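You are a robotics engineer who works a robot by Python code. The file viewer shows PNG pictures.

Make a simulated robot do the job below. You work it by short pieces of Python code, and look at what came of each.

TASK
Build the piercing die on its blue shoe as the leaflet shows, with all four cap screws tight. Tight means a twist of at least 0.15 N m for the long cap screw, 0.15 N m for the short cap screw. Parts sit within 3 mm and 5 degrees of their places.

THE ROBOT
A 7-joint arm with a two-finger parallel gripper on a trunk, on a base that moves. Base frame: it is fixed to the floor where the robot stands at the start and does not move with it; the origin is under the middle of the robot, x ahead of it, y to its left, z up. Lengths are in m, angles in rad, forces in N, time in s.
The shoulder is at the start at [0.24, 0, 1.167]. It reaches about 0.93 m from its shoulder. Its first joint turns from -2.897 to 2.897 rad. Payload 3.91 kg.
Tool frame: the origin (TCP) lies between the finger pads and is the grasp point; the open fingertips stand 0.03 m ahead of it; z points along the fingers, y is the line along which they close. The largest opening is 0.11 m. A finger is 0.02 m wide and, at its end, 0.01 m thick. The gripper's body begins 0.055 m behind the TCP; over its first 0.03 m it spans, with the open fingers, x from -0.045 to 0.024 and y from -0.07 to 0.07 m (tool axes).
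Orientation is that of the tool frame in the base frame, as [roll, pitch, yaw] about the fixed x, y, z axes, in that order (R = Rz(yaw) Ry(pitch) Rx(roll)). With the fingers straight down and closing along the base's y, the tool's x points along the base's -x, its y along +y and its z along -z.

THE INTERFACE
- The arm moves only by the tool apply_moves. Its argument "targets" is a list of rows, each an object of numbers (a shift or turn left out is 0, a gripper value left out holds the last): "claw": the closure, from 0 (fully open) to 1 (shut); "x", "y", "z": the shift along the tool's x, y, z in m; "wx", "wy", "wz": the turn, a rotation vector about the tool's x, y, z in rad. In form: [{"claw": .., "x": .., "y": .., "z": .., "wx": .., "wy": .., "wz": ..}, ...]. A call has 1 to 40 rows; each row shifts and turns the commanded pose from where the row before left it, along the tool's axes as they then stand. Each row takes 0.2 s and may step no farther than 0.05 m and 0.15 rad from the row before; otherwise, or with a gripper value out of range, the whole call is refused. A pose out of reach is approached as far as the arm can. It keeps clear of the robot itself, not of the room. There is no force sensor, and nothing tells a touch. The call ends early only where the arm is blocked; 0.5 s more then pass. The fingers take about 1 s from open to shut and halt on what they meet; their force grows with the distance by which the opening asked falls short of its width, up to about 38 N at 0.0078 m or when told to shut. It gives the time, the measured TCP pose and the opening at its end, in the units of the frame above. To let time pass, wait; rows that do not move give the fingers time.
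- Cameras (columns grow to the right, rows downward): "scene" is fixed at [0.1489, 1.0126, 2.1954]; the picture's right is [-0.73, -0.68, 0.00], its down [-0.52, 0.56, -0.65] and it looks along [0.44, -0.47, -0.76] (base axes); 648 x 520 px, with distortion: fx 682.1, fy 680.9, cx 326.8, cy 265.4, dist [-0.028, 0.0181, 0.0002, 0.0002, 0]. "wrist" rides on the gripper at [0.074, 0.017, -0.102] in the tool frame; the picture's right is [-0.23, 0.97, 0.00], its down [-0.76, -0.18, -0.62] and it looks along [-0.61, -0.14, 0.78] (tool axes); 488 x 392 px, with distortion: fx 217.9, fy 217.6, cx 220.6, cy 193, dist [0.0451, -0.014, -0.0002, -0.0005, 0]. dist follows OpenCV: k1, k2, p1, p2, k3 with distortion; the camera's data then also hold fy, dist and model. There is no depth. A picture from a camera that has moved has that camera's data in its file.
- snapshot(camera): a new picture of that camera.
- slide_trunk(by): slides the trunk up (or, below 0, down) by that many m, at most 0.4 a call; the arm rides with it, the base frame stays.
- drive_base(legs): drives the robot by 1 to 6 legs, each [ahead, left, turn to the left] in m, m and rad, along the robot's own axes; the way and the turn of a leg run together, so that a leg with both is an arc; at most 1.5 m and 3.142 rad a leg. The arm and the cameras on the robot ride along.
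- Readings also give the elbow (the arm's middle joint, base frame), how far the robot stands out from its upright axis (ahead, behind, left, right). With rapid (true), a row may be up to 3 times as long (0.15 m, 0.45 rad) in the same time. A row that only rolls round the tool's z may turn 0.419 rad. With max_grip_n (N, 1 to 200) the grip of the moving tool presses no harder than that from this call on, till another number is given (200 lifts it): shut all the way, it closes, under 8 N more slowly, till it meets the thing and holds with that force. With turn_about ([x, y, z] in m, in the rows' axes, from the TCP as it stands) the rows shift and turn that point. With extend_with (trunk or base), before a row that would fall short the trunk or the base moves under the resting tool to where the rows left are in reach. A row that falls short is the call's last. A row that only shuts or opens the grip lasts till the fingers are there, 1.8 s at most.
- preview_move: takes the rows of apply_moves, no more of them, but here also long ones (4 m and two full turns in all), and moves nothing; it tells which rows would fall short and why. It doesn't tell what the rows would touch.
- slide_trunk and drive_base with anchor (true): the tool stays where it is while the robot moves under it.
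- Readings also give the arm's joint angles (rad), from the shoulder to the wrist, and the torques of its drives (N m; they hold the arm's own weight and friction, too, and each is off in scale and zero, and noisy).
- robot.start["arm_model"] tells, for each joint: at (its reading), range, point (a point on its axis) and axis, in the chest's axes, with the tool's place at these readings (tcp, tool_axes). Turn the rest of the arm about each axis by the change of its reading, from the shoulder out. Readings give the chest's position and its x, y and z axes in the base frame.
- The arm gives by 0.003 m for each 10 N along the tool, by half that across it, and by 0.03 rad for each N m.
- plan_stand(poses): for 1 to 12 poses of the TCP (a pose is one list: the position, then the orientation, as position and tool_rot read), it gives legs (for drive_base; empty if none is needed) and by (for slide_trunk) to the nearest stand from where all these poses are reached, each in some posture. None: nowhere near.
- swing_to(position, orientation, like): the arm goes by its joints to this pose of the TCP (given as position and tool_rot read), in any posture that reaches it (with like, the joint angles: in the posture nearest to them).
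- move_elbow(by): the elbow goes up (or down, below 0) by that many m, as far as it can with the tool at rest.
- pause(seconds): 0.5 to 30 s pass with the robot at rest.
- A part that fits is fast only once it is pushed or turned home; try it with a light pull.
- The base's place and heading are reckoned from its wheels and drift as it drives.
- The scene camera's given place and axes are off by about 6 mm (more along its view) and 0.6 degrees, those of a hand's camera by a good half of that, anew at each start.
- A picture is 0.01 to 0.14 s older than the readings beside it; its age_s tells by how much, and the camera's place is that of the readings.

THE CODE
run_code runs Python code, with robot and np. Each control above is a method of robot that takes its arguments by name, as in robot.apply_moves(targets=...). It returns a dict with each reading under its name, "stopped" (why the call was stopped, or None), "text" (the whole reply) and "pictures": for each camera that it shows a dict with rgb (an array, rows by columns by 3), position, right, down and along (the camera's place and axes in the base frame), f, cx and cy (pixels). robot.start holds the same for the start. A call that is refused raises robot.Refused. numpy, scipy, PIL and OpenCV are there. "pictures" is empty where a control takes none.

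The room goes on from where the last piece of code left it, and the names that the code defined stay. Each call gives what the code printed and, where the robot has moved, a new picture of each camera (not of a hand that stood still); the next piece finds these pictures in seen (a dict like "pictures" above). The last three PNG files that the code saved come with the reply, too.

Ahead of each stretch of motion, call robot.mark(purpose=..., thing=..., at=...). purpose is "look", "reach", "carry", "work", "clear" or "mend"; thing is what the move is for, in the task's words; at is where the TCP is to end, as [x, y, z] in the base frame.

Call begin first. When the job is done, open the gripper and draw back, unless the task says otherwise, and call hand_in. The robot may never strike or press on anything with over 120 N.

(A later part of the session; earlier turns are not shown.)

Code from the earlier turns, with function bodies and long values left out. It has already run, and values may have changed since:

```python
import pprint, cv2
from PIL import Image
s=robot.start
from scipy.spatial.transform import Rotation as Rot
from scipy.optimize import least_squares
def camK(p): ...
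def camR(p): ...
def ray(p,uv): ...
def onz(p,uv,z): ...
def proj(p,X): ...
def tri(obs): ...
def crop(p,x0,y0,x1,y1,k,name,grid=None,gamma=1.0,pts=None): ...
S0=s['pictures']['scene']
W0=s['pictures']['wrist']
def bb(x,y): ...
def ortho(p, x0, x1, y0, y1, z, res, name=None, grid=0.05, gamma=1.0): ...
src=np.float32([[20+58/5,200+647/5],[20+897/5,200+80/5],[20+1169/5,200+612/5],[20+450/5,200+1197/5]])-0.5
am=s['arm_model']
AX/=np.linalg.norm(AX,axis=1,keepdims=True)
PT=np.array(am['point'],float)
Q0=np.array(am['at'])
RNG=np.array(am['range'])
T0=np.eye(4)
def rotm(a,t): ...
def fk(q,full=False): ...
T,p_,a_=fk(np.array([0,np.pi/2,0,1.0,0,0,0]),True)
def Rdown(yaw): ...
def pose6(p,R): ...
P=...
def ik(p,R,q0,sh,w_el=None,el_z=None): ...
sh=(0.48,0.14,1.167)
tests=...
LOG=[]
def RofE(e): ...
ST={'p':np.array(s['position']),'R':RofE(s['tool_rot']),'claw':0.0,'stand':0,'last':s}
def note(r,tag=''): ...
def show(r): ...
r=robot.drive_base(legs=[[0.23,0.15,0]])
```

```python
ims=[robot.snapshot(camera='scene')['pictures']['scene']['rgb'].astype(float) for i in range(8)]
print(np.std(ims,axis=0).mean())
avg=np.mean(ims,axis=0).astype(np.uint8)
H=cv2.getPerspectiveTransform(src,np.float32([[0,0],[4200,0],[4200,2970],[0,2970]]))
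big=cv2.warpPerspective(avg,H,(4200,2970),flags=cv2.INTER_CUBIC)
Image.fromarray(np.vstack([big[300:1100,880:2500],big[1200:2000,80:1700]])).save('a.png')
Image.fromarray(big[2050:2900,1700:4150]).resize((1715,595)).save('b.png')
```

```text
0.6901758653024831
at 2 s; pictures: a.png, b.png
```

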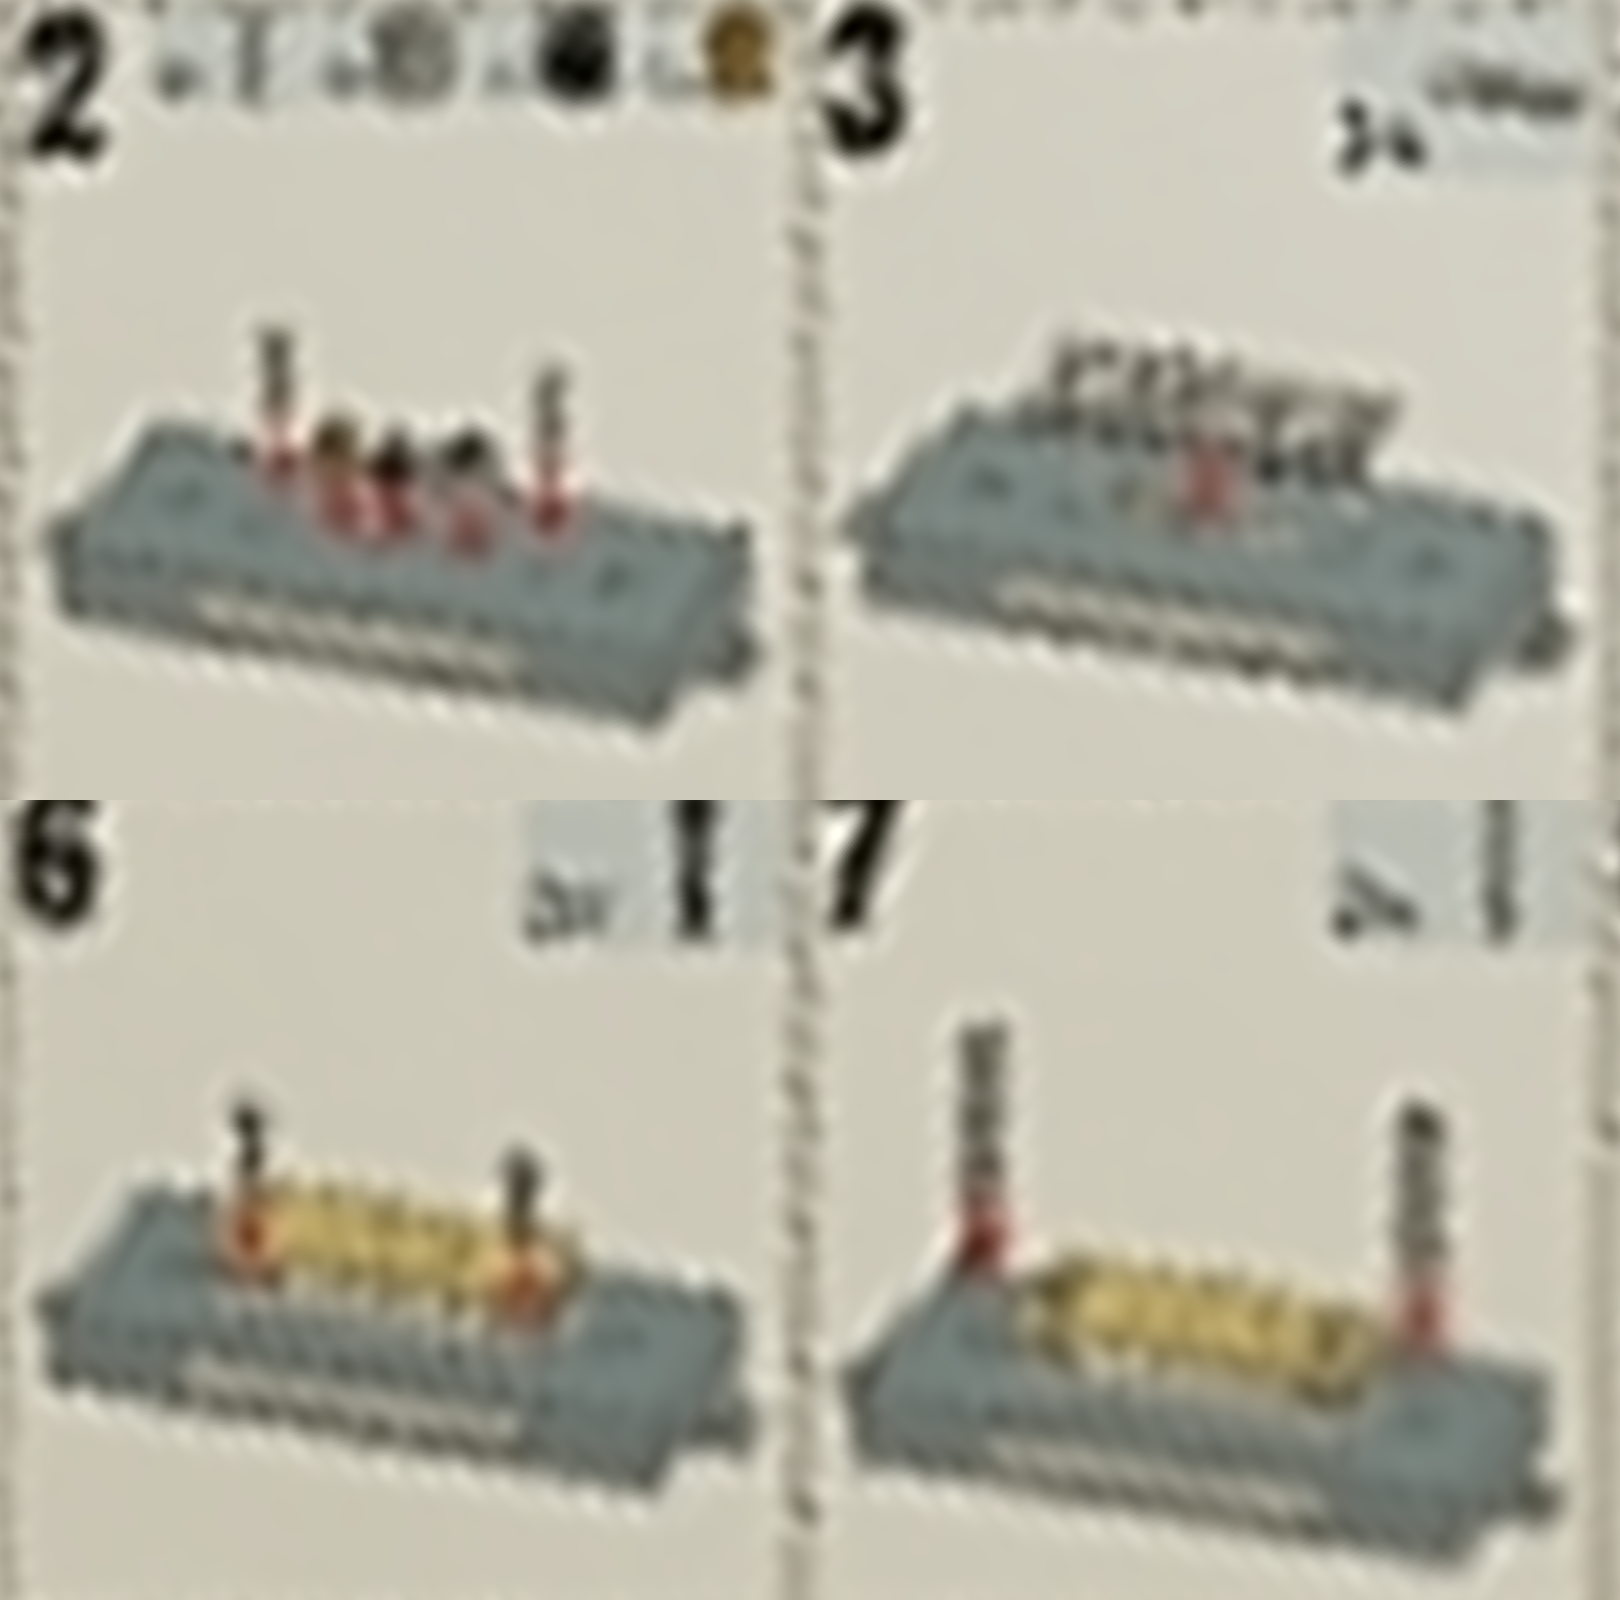

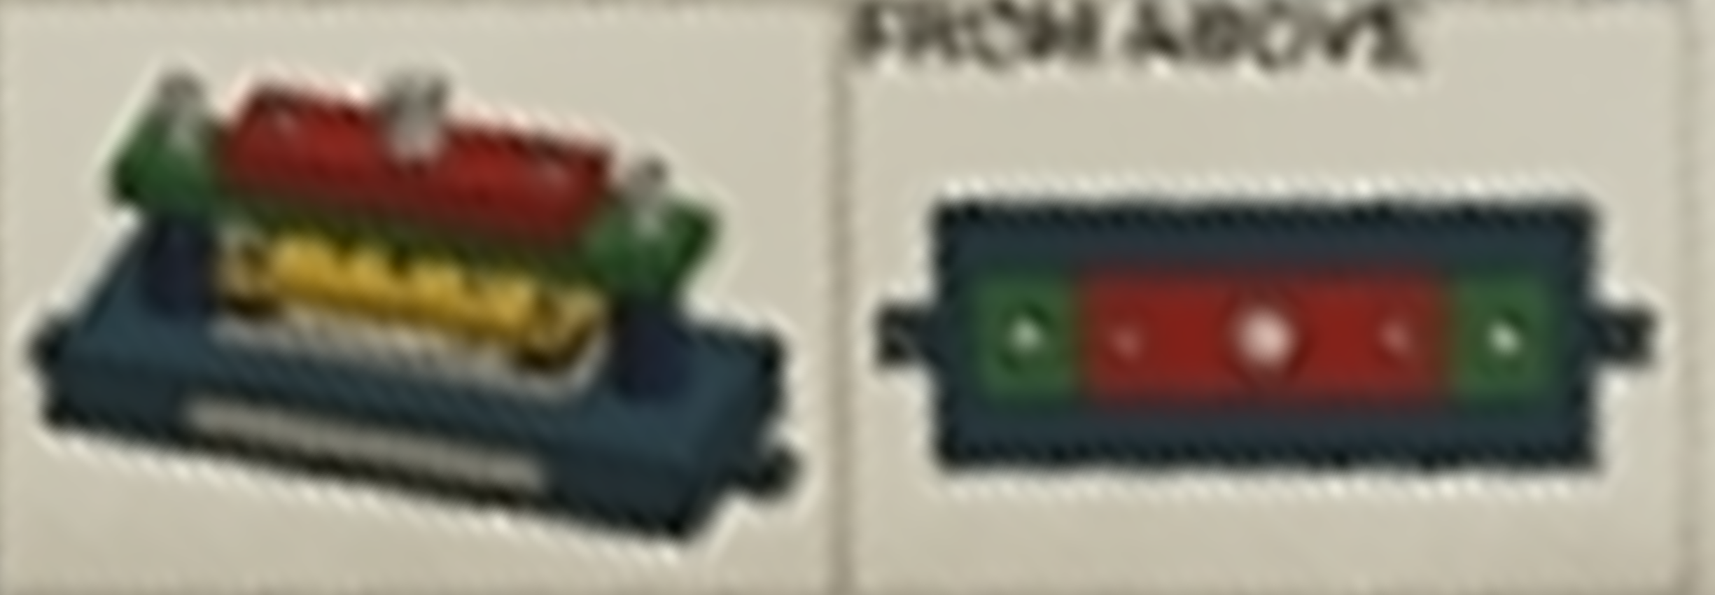

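```python
from scipy.spatial.transform import Slerp
def claw_for(w): return float(np.clip(1-w/0.11,0,1))
def rows_from(poses):
    rows=[];p,R=ST['p'],ST['R']
    for (pn,Rn,c) in poses:
        d=R.T@(pn-p);w=Rot.from_matrix(R.T@Rn).as_rotvec()
        row=dict(x=float(d[0]),y=float(d[1]),z=float(d[2]),wx=float(w[0]),wy=float(w[1]),wz=float(w[2]))
        if c is not None: row['claw']=float(c)
        rows.append(row);p,R=pn,Rn
    return rows
def plan(wps,v=0.044,wmax=0.14,blend=0.03,ease=True):
    """wps: list of (p,R,claw or None); corner-rounded path, sampled to rows"""
    P=[ST['p']]+[np.array(w[0],float) for w in wps];Rs=[ST['R']]+[w[1] if w[1] is not None else None for w in wps]
    for i in range(1,len(Rs)):
        if Rs[i] is None: Rs[i]=Rs[i-1]
    C=[ST['claw']]
    for w in wps: C.append(w[2] if len(w)>2 and w[2] is not None else C[-1])
    n=len(P)-1;N=200
    u=np.linspace(0,n,n*N+1);pos=np.array([P[min(int(t),n-1)]+(t-min(int(t),n-1))*(P[min(int(t),n-1)+1]-P[min(int(t),n-1)]) for t in u])
    for i in range(1,n):
        la=np.linalg.norm(P[i]-P[i-1]);lb=np.linalg.norm(P[i+1]-P[i]);b=min(blend,la*0.45,lb*0.45)
        if b<1e-4: continue
        ia=int(round((i-b/la)*N));ib=int(round((i+b/lb)*N));A=pos[ia].copy();B=pos[ib].copy()
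        for k in range(ia,ib+1):
            t=0.5*(k-ia)/max(i*N-ia,1) if k<=i*N else 0.5+0.5*(k-i*N)/max(ib-i*N,1)
            pos[k]=(1-t)**2*A+2*t*(1-t)*P[i]+t*t*B
    sl=Slerp(np.arange(n+1),Rot.from_matrix(np.array(Rs)));rr=sl(u)
    dp=np.linalg.norm(np.diff(pos,axis=0),axis=1);dr=(rr[:-1].inv()*rr[1:]).magnitude()
    cost=np.r_[0,np.cumsum(np.maximum(dp/v,dr/wmax)+1e-9)]
    tot=cost[-1]
    if ease and tot>2.0:
        m=int(np.ceil(tot+1.0));wts=np.ones(m);wts[0]=0.55;wts[-1]=0.45
    else:
        m=max(1,int(np.ceil(tot-1e-4)));wts=np.ones(m)
    cs=np.cumsum(wts)/wts.sum()*tot;us=np.interp(cs,cost,u);us[-1]=n
    out=[]
    for t in us:
        pp=np.array([np.interp(t,u,pos[:,j]) for j in range(3)])
        c=float(np.interp(t,np.arange(n+1),C))
        out.append((pp,sl(min(t,n)).as_matrix(),c))
    return out
def run(poses,tag='',quiet=False,**kw):
    r=None
    for i in range(0,len(poses),40):
        ch=poses[i:i+40]
        r=robot.apply_moves(targets=rows_from(ch),**kw)
        ST['p'],ST['R']=ch[-1][0].copy(),ch[-1][1].copy()
        for c in ch:
            if c[2] is not None: ST['claw']=c[2]
        if r['stopped']:
            print('STOPPED:',r['text']);break
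    note(r,tag)
    if not quiet: show(r)
    return r
def go(wps,tag='',v=0.044,wmax=0.14,blend=0.03,quiet=False,**kw): return run(plan(wps,v,wmax,blend),tag,quiet,**kw)
def prev(wps,**k):
    rows=rows_from(plan(wps,**k))
    print(len(rows),robot.preview_move(targets=rows[:40])['text'])
D=lambda deg:Rdown(np.radians(deg))
wps=[((0.80,0.07,1.10),D(180),claw_for(0.06))]
prev(wps)
r=go(wps,'A')
```

```text
10 every row is in reach
t 5.2 pos [0.7998 0.0701 1.0988] err(mm) [-0.2  0.1 -1.2] rot err(mrad) [-5.6  2.  -1.6] w 0.0604 stop None
   q [-0.949, 1.731, 1.22, 2.288, -1.927, -1.716, -1.398] elbow [0.7031, 0.4153, 1.2369] tq [0.12, 7.94, -4.74, -3.57, 0.1, -0.21, 0.17] chest [0.3722, 0.1487, 1.1674] view 0
at 5 s; pictures: scene, wrist
```

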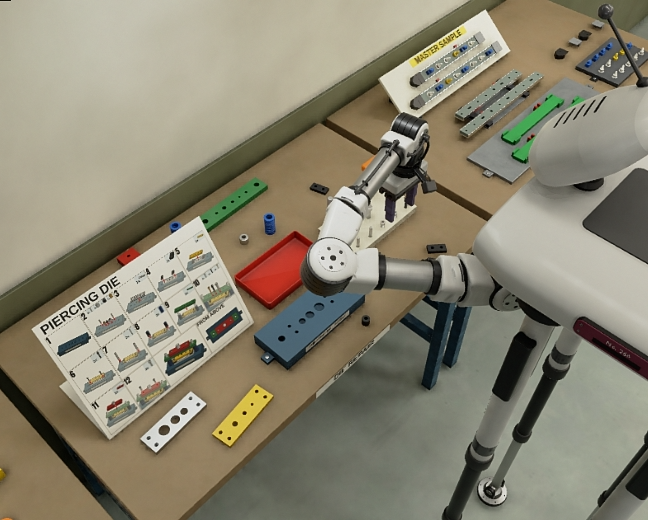

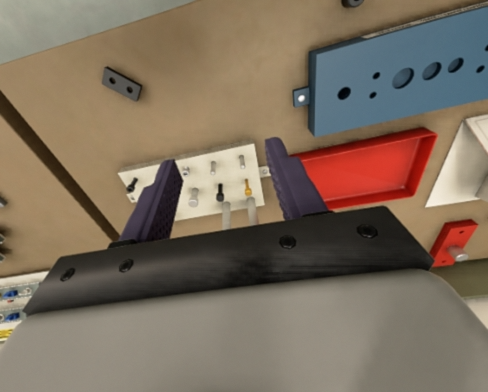

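```python
print(len(LOG),r['pictures'].keys())
def snap(tag='',n=3):
    rs=[robot.snapshot(camera='wrist') for i in range(n)]
    rr=rs[-1];w=dict(rr['pictures']['wrist'])
    w['rgb']=np.round(np.mean([x['pictures']['wrist']['rgb'].astype(float) for x in rs],axis=0)).astype(np.uint8)
    last=rr if 'position' in rr else ST['last']
    LOG.append(dict(pic=w,p=np.array(last['position']),R=RofE(last['tool_rot']),w=last['gripper_width'],q=np.array(last['joint angles']),tag=tag,stand=ST['stand'],cp=ST['p'].copy(),cR=ST['R'].copy()))
    return rs
rs=snap('A')
print(rs[0]['text']);print(rs[-1]['text'])
for x in rs: print({a:b for a,b in x['pictures']['wrist'].items() if a!='rgb'})
for L in LOG:
    print(L['R'].T@(L['pic']['position']-L['p']),(L['R'].T@camR(L['pic'])).T.ravel())
crop(LOG[-1]['pic'],230,0,488,280,5,'a.png',10)
crop(LOG[-1]['pic'],90,50,290,250,6,'b.png',10)
```

```text
1 dict_keys([])
taken
taken
{'position': array([0.7241, 0.0897, 1.2005]), 'right': array([ 0.229 ,  0.9734, -0.006 ]), 'down': array([ 0.762 , -0.1754,  0.6234]), 'along': array([ 0.6058, -0.1473, -0.7819]), 'f': 217.9, 'cx': 220.6, 'cy': 193.0, 'fy': 217.6, 'dist': array([ 0.0451, -0.014 , -0.0002, -0.0005,  0.    ]), 'model': 'radial', 'age_s': 0.09}
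{'position': array([0.7241, 0.0897, 1.2005]), 'right': array([ 0.229 ,  0.9734, -0.006 ]), 'down': array([ 0.762 , -0.1754,  0.6234]), 'along': array([ 0.6058, -0.1473, -0.7819]), 'f': 217.9, 'cx': 220.6, 'cy': 193.0, 'fy': 217.6, 'dist': array([ 0.0451, -0.014 , -0.0002, -0.0005,  0.    ]), 'model': 'radial', 'age_s': 0.09}
{'position': array([0.7241, 0.0897, 1.2005]), 'right': array([ 0.229 ,  0.9734, -0.006 ]), 'down': array([ 0.762 , -0.1754,  0.6234]), 'along': array([ 0.6058, -0.1473, -0.7819]), 'f': 217.9, 'cx': 220.6, 'cy': 193.0, 'fy': 217.6, 'dist': array([ 0.0451, -0.014 , -0.0002, -0.0005,  0.    ]), 'model': 'radial', 'age_s': 0.09}
[ 0.0746  0.0187 -0.1023] [-0.226   0.9741  0.0004 -0.7627 -0.1767 -0.6222 -0.606  -0.1409  0.7829]
[ 0.0759  0.0189 -0.1017] [-0.2274  0.9738  0.0001 -0.761  -0.1777 -0.6239 -0.6076 -0.142   0.7815]
at 5 s; pictures: a.png, b.png
```

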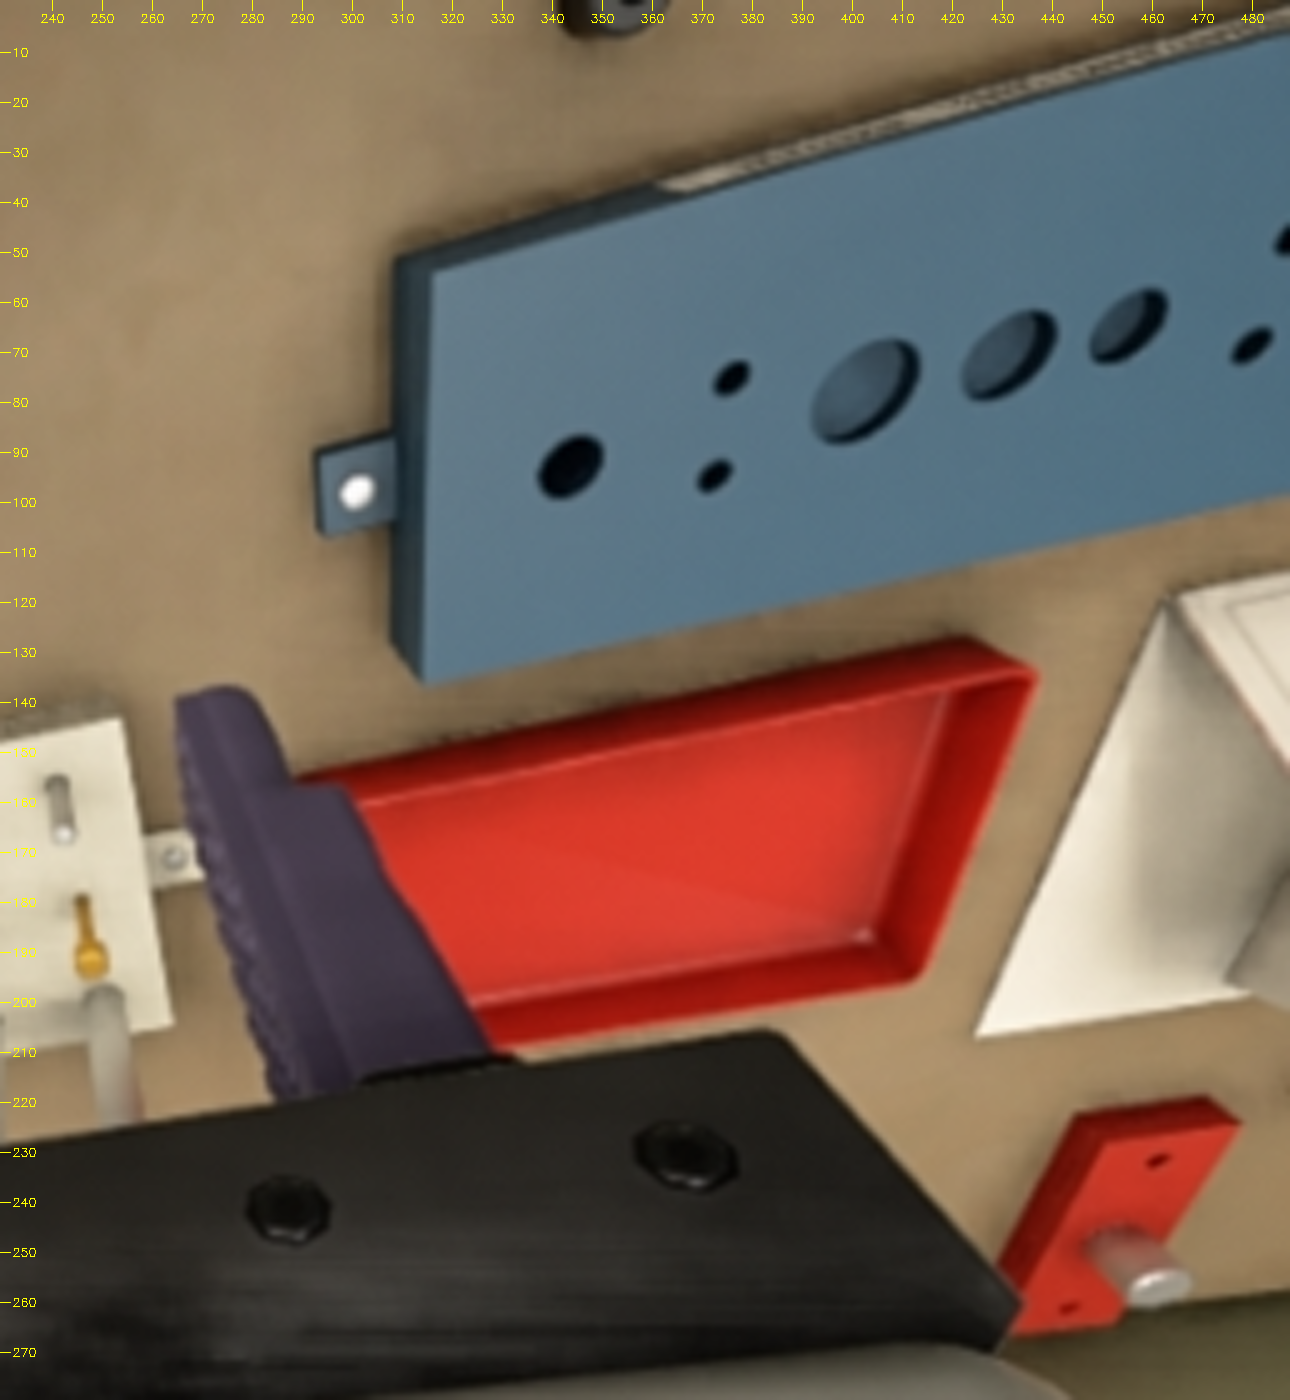

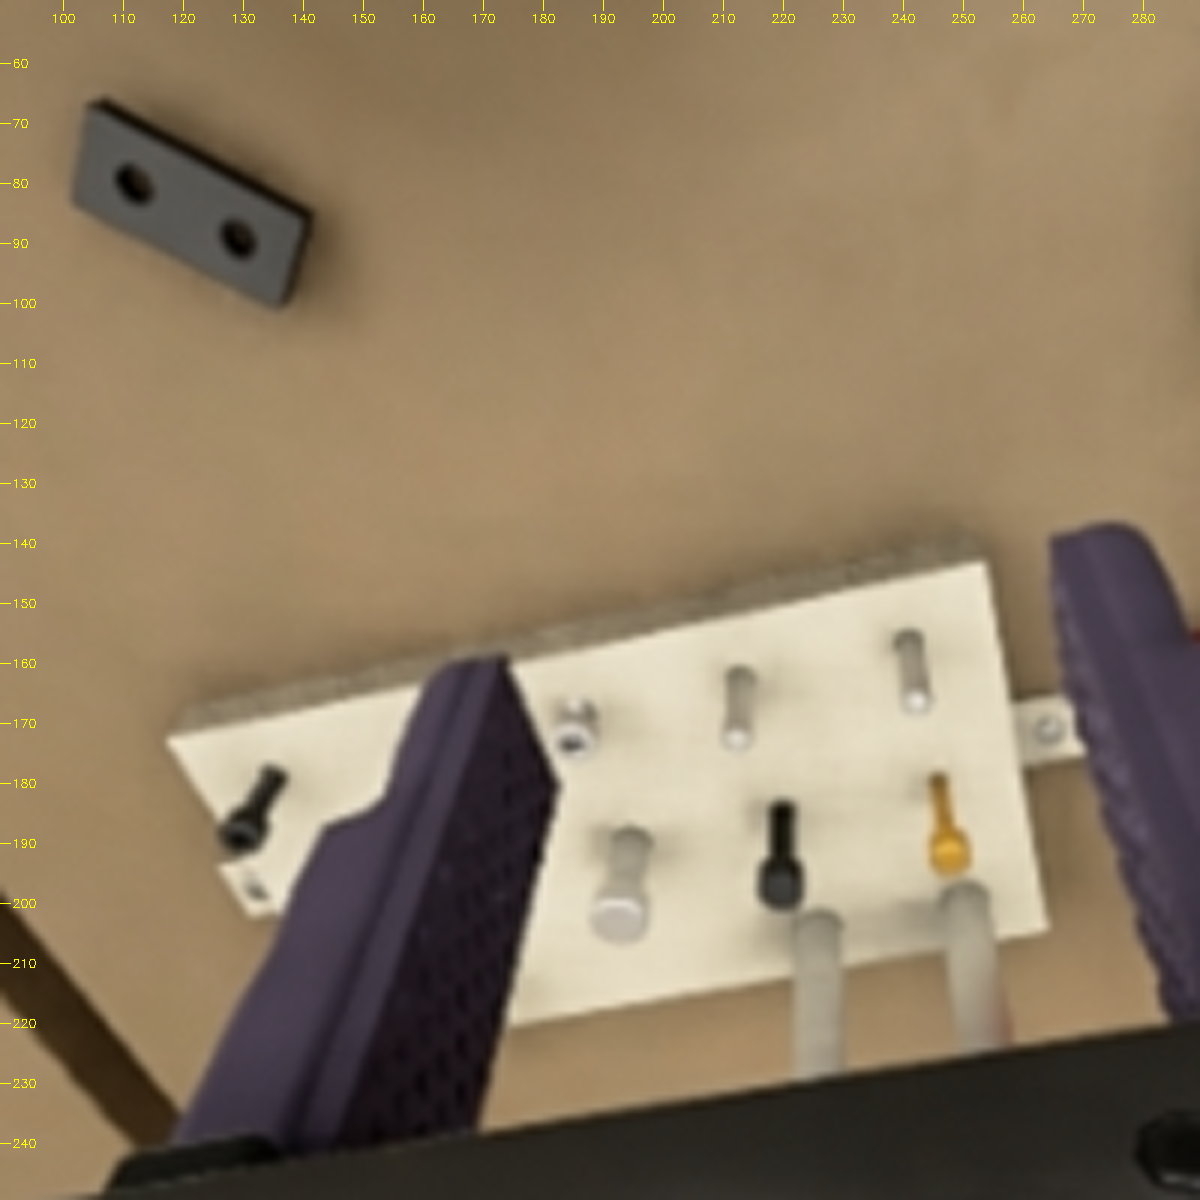

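```python
def note(r,tag=''):
    ST['last']=r
    snap(tag)
A=LOG[-1]['pic']
def a1(x,y): return (230+x/5-0.5,y/5-0.5)
def a2(x,y): return (90+x/6-0.5,50+y/6-0.5)
for n,sc,wr in [('dowel1 top',bb(891,541),a2(918,698)),('dowel1 base',bb(890,582),a2(908,642)),('dowel2 top',bb(953,490),a2(738,736)),('dowel2 base',bb(953,530),a2(740,678)),
  ('rack c',bb(886,624),a2(987,561)),('rack c2',bb(1186,381),a2(166,738)),('rack c3',bb(688,494),a2(1050,928)),('pillarR',bb(793,801),a1(571,466)),('dowelR',bb(724,831),a1(714,475)),('screwR',bb(760,857),a1(731,378)),('dowelL',bb(547,980),a1(1251,345)),('corner',bb(928,821),a1(433,273)),('corner2',bb(764,702),a1(424,685)),
  ('red hole',(20+543/5-.5,200+280/5-.5),a1(1069,1308)),('guide h',bb(1262,589),a2(238,240)),('guide h2',bb(1306,585),a2(134,184)),('gold top',bb(820,483),a2(950,855))]:
    X,e=tri([(S0,sc),(A,wr)]);print(n,X,np.round(e,1).ravel())
print(onz(A,a1(1158,1161),0.868),onz(A,a1(1069,1308),0.868))
```

```text
dowel1 top [0.9109 0.08   0.8916] [-0.9 -1.3 -0.3 -2.5]
dowel1 base [0.9115 0.0791 0.8586] [-1.1 -1.3 -0.5 -2.6]
dowel2 top [0.9123 0.029  0.8901] [-1.  -1.4 -0.3 -2.6]
dowel2 base [0.9116 0.0282 0.859 ] [-1.1 -1.4 -0.5 -2.6]
rack c [0.8913 0.1047 0.8607] [-0.9 -1.  -0.5 -2.1]
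rack c2 [ 0.9123 -0.1777  0.8201] [-1.6 -1.  -1.5 -2.4]
rack c3 [1.0283 0.1082 0.8644] [-0.5 -1.3  0.2 -1.8]
pillarR [0.8397 0.233  0.8745] [-0.9 -0.8 -0.4 -2.1]
dowelR [0.8512 0.2703 0.8755] [-0.8 -0.8 -0.3 -2.1]
screwR [0.8273 0.27   0.8751] [-0.8 -0.6 -0.3 -2. ]
dowelL [0.8497 0.3932 0.8775] [-0.6 -0.6 -0.1 -1.7]
corner [0.7849 0.1954 0.8706] [-1.2 -0.7 -0.9 -2.7]
corner2 [0.8937 0.1962 0.8762] [-1.  -1.2 -0.4 -2.6]
red hole [1.3155 0.5154 0.8669] [-0.1 -0.4  0.  -0.4]
guide h [ 0.7775 -0.0762  0.8227] [-0.6  0.1 -1.1 -0.6]
guide h2 [ 0.7603 -0.0942  0.8244] [-0.2  0.  -0.4 -0.2]
gold top [0.9588 0.0811 0.9022] [-0.6 -1.4  0.1 -2.3]
[1.2038 0.5115 0.868 ] [1.3153 0.5145 0.868 ]
at 5 s; pictures: none, as the robot has not moved
```

```python
r=go([((0.905,0.080,0.97),D(180),claw_for(0.035))],'B')
crop(LOG[-1]['pic'],60,30,400,260,4,'a.png',10)
L=LOG[-1];print(L['R'].T@(L['pic']['position']-L['p']))
```

```text
t 6.6 pos [0.9049 0.081  0.9686] err(mm) [-0.1  1.  -1.4] rot err(mrad) [-4.6  4.  -3.6] w 0.0353 stop None
   q [-0.873, 1.573, 1.555, 2.04, -1.581, -1.581, -1.171] elbow [0.735, 0.3999, 1.1679] tq [0.55, 9.12, -5.89, -1.21, 0.2, -0.12, 0.27] chest [0.3721, 0.1488, 1.1671] view 2
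[ 0.0767  0.0171 -0.1011]
at 7 s; pictures: scene, wrist, a.png
```

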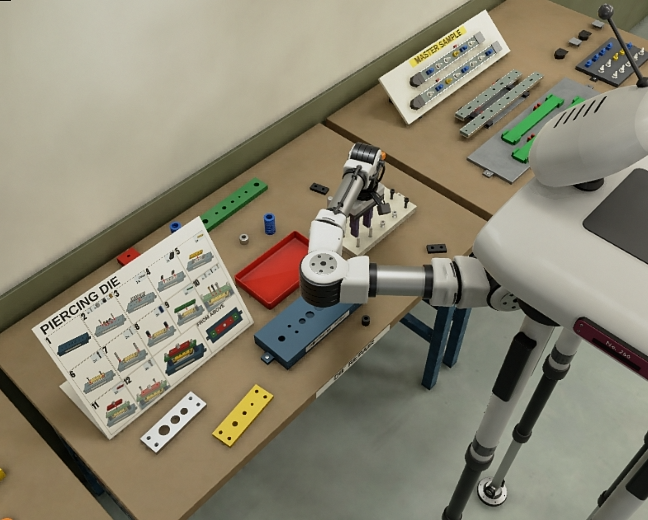

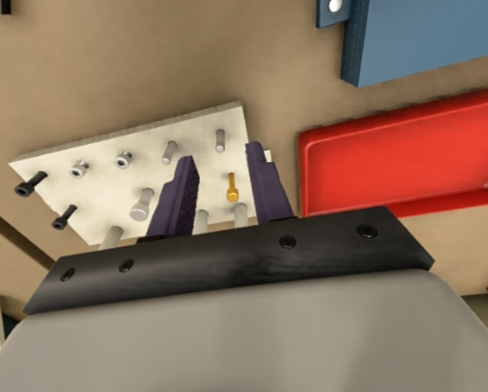

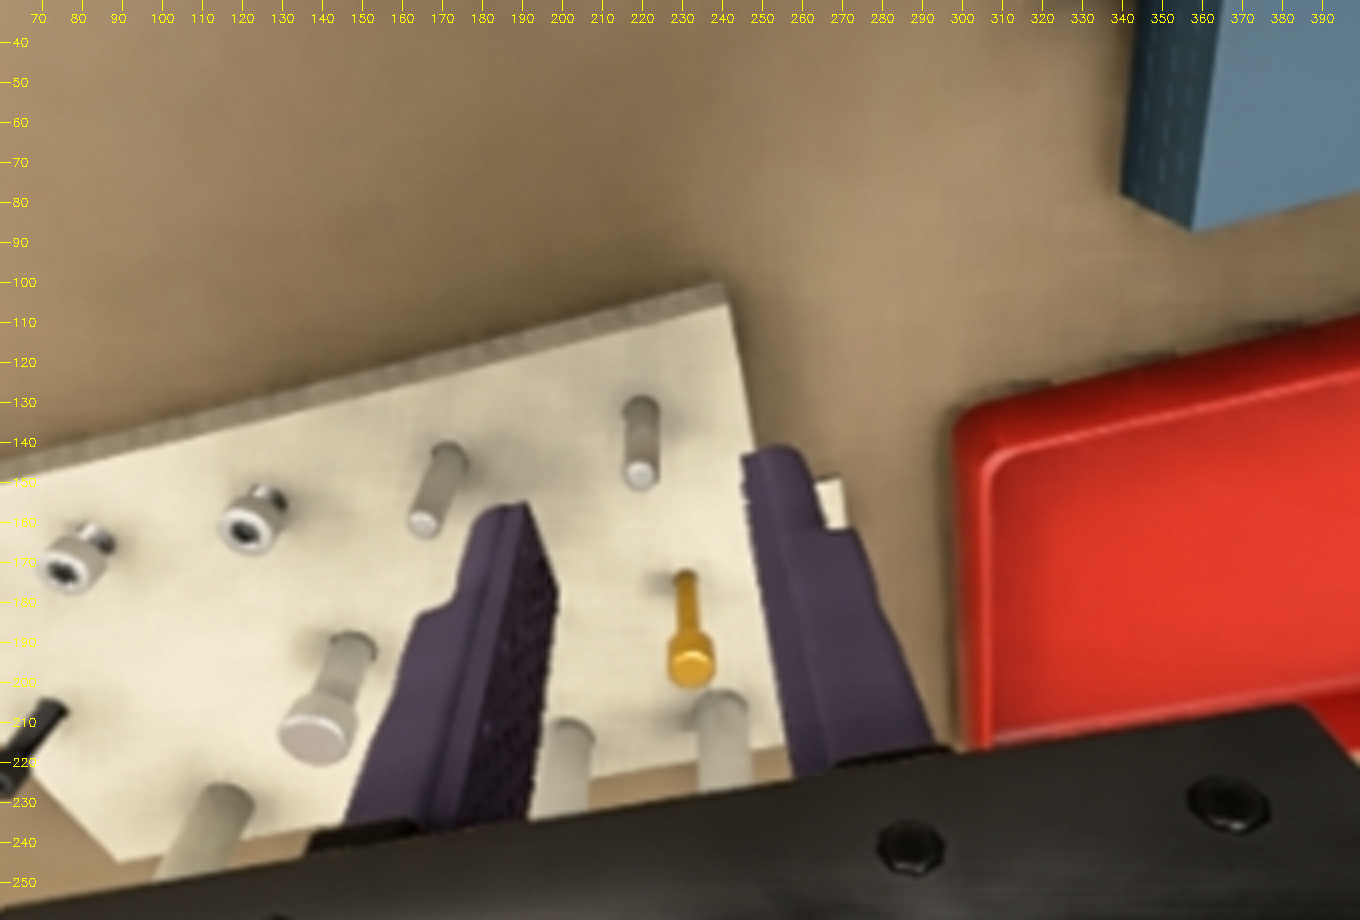

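```python
B=LOG[2]['pic']
crop(B,155,95,285,215,11,'a.png',5,gamma=0.6)
crop(A,150,125,300,215,10,'b.png',5,gamma=0.6)
c1=W0['rgb'][115:205,110:170];c2=W0['rgb'][115:205,290:350]
crop(W0,110,115,350,215,7,'c.png',10,gamma=0.6)
for L in LOG:
    T=fk(L['q']);print(T[:3,3],L['p'],L['p']-T[:3,3],Rot.from_matrix(L['R']@T[:3,:3].T).as_rotvec())
```

```text
[ 0.223  -0.3979  0.005 ] [ 0.3628 -0.3987  1.1715] [ 0.1398 -0.0008  1.1665] [-0.0004  0.0012  0.0001]
[ 0.4273 -0.0761 -0.0691] [0.7998 0.0701 1.0988] [0.3725 0.1462 1.1679] [ 0.0009  0.0016 -0.0048]
[ 0.5322 -0.0647 -0.1986] [0.9049 0.081  0.9686] [0.3727 0.1457 1.1672] [-0.0015  0.0043 -0.0076]
at 7 s; pictures: a.png, b.png, c.png
```

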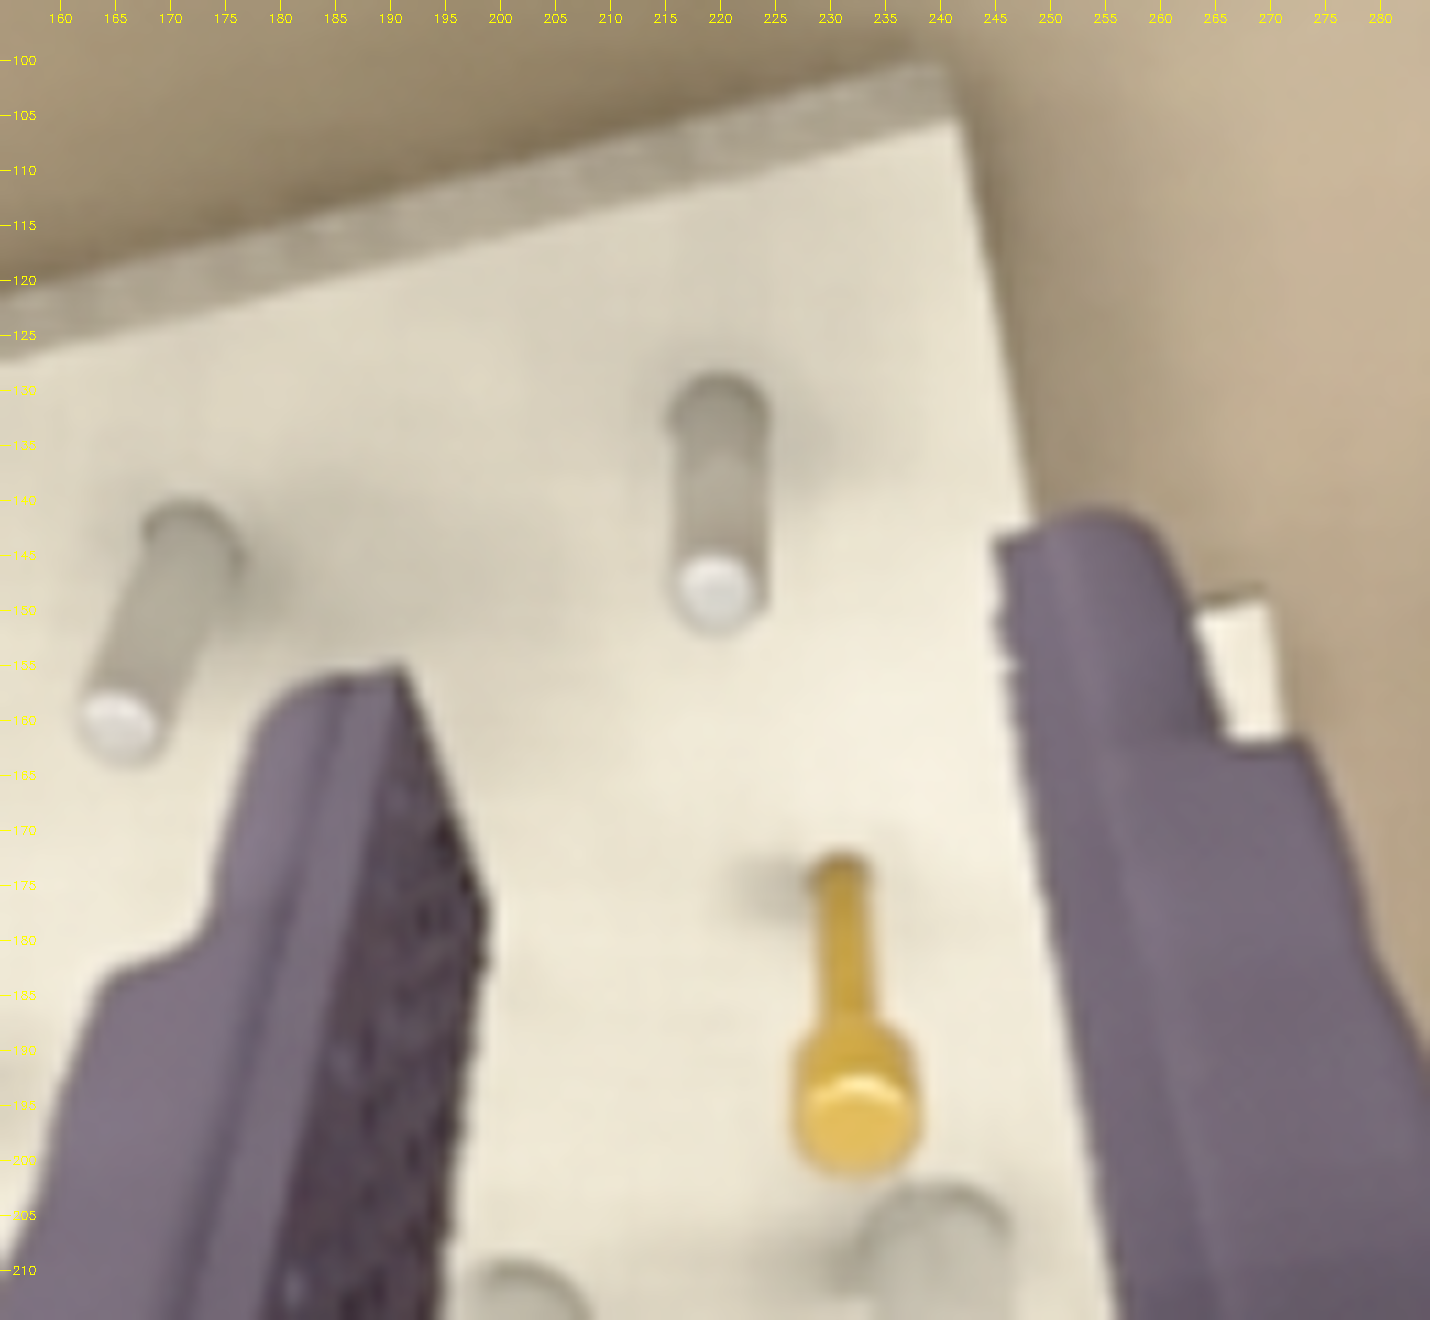

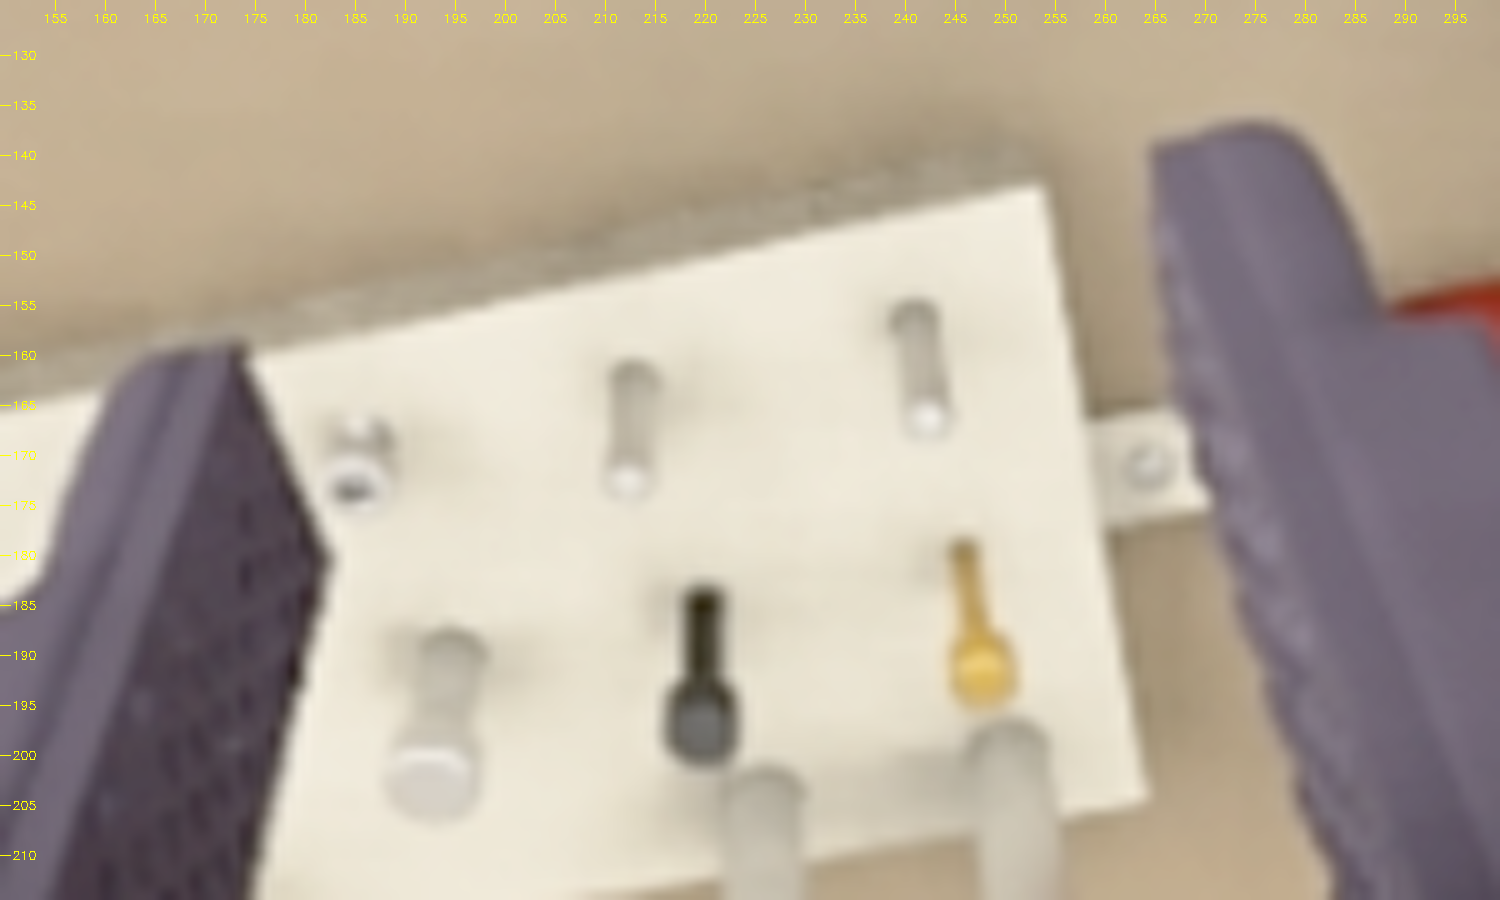

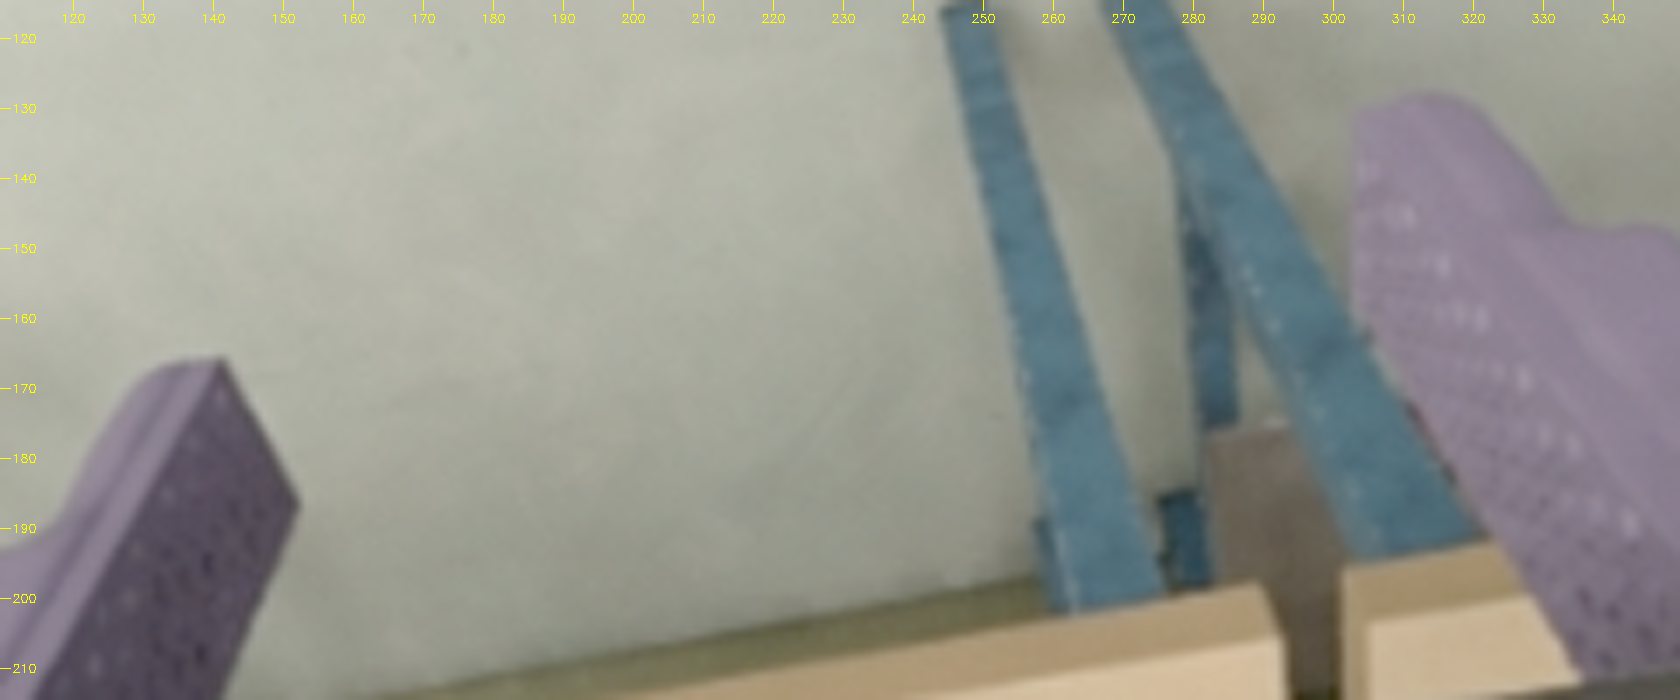

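```python
Rtc0=Rot.from_matrix([L['R'].T@camR(L['pic']) for L in LOG]).mean().as_matrix()
def mk(pic,pos,R):
    q=dict(pic);q['position']=np.array(pos);q['right'],q['down'],q['along']=R[:,0],R[:,1],R[:,2];return q
FO=[(0.1097,(141.3,165.5),(152.5,186.7),(303.2,131.0)),(0.0604,(174.0,158.6),(182.8,180.5),(264.6,138.9)),(0.0353,(191.0,154.7),(199.2,177.5),(244.7,143.2))]
def fres(x):
    c=mk(W0,x[:3],Rot.from_rotvec(x[3:6]).as_matrix()@Rtc0);hx,dw=x[6:8];r=[]
    for w,a,b,d in FO:
        h=(w+dw)/2
        r+=list((proj(c,[(hx,-h,.03),(-hx,-h,.03),(hx,h,.03)])-np.array([a,b,d])).ravel()/0.25)
    return np.r_[r,x[3:6]/0.005,(hx-0.01)/0.001]
o=least_squares(fres,[0.075,0.018,-0.102,0,0,0,0.01,0]);print(o.x,o.fun.round(1))
def cam2(L,t=o.x[:3],Rr=Rot.from_rotvec(o.x[3:6]).as_matrix()@Rtc0): return mk(L['pic'],L['p']+L['R']@t,L['R']@Rr)
for n,a,b in [('d1 top',(242.3,166.2),(219.6,148.4)),('d1 base',(240.8,157.0),(219.8,132.6)),('d2 top',(212.4,172.5),(165.4,160.6)),('d2 base',(213,163),(172,144.3)),('rack c',(254,142.7),(241.8,105.3)),('gold',(247.8,192.2),(232.4,196.6)),('shoe c',a1(424,685),(60+1192/4-.5,30+232/4-.5)),('shoe bottom c',a1(390,638),(60+1121/4-.5,30+194/4-.5))]:
    X,e=tri([(A,a),(B,b)]);X2,e2=tri([(cam2(LOG[1]),a),(cam2(LOG[2]),b)]);print(n,X,np.round(e,1).ravel(),X2,np.round(e2,1).ravel())
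```

```text
[ 0.0763  0.0178 -0.1043 -0.      0.0013  0.0021  0.0097  0.0024] [-1.2 -0.5  0.  -0.6 -0.2 -1.2 -0.5 -0.3  1.4  0.3 -1.7  1.3  0.3  0.8 -0.1 -0.2  2.   0.5 -0.   0.3  0.4 -0.3]
d1 top [0.9096 0.0787 0.9041] [-0.5  0.7  0.9 -1.3] [0.9158 0.0774 0.8946] [-0.3  0.4  0.5 -0.7]
d1 base [0.9089 0.0786 0.8748] [-0.4  0.3  0.6 -0.6] [0.9129 0.0776 0.8679] [-0.   0.   0.1 -0.1]
d2 top [0.9095 0.0304 0.9056] [-0.1  0.6  0.3 -1.1] [0.9132 0.0276 0.9006] [-0.1  0.5  0.2 -1. ]
d2 base [0.9103 0.0301 0.8737] [-0.1  0.3  0.2 -0.6] [0.9136 0.0275 0.8682] [-0.1  0.2  0.1 -0.3]
rack c [0.8926 0.1035 0.8655] [-0.8  0.3  1.4 -0.6] [0.894  0.1033 0.863 ] [-0.2  0.1  0.4 -0.2]
gold [0.9427 0.081  0.9296] [ 0.1  0.3 -0.2 -0.6] [0.9585 0.079  0.9121] [ 0.1  0.5 -0.2 -1. ]
shoe c [0.9003 0.1979 0.8711] [-0.4 -0.3  0.8  0.6] [0.8982 0.196  0.8777] [ 0.1  0.  -0.1 -0.1]
shoe bottom c [0.9005 0.1988 0.8334] [-0.3 -0.1  0.5  0.2] [0.8987 0.1971 0.8396] [ 0.2  0.1 -0.4 -0.2]
at 7 s; pictures: none, as the robot has not moved
```

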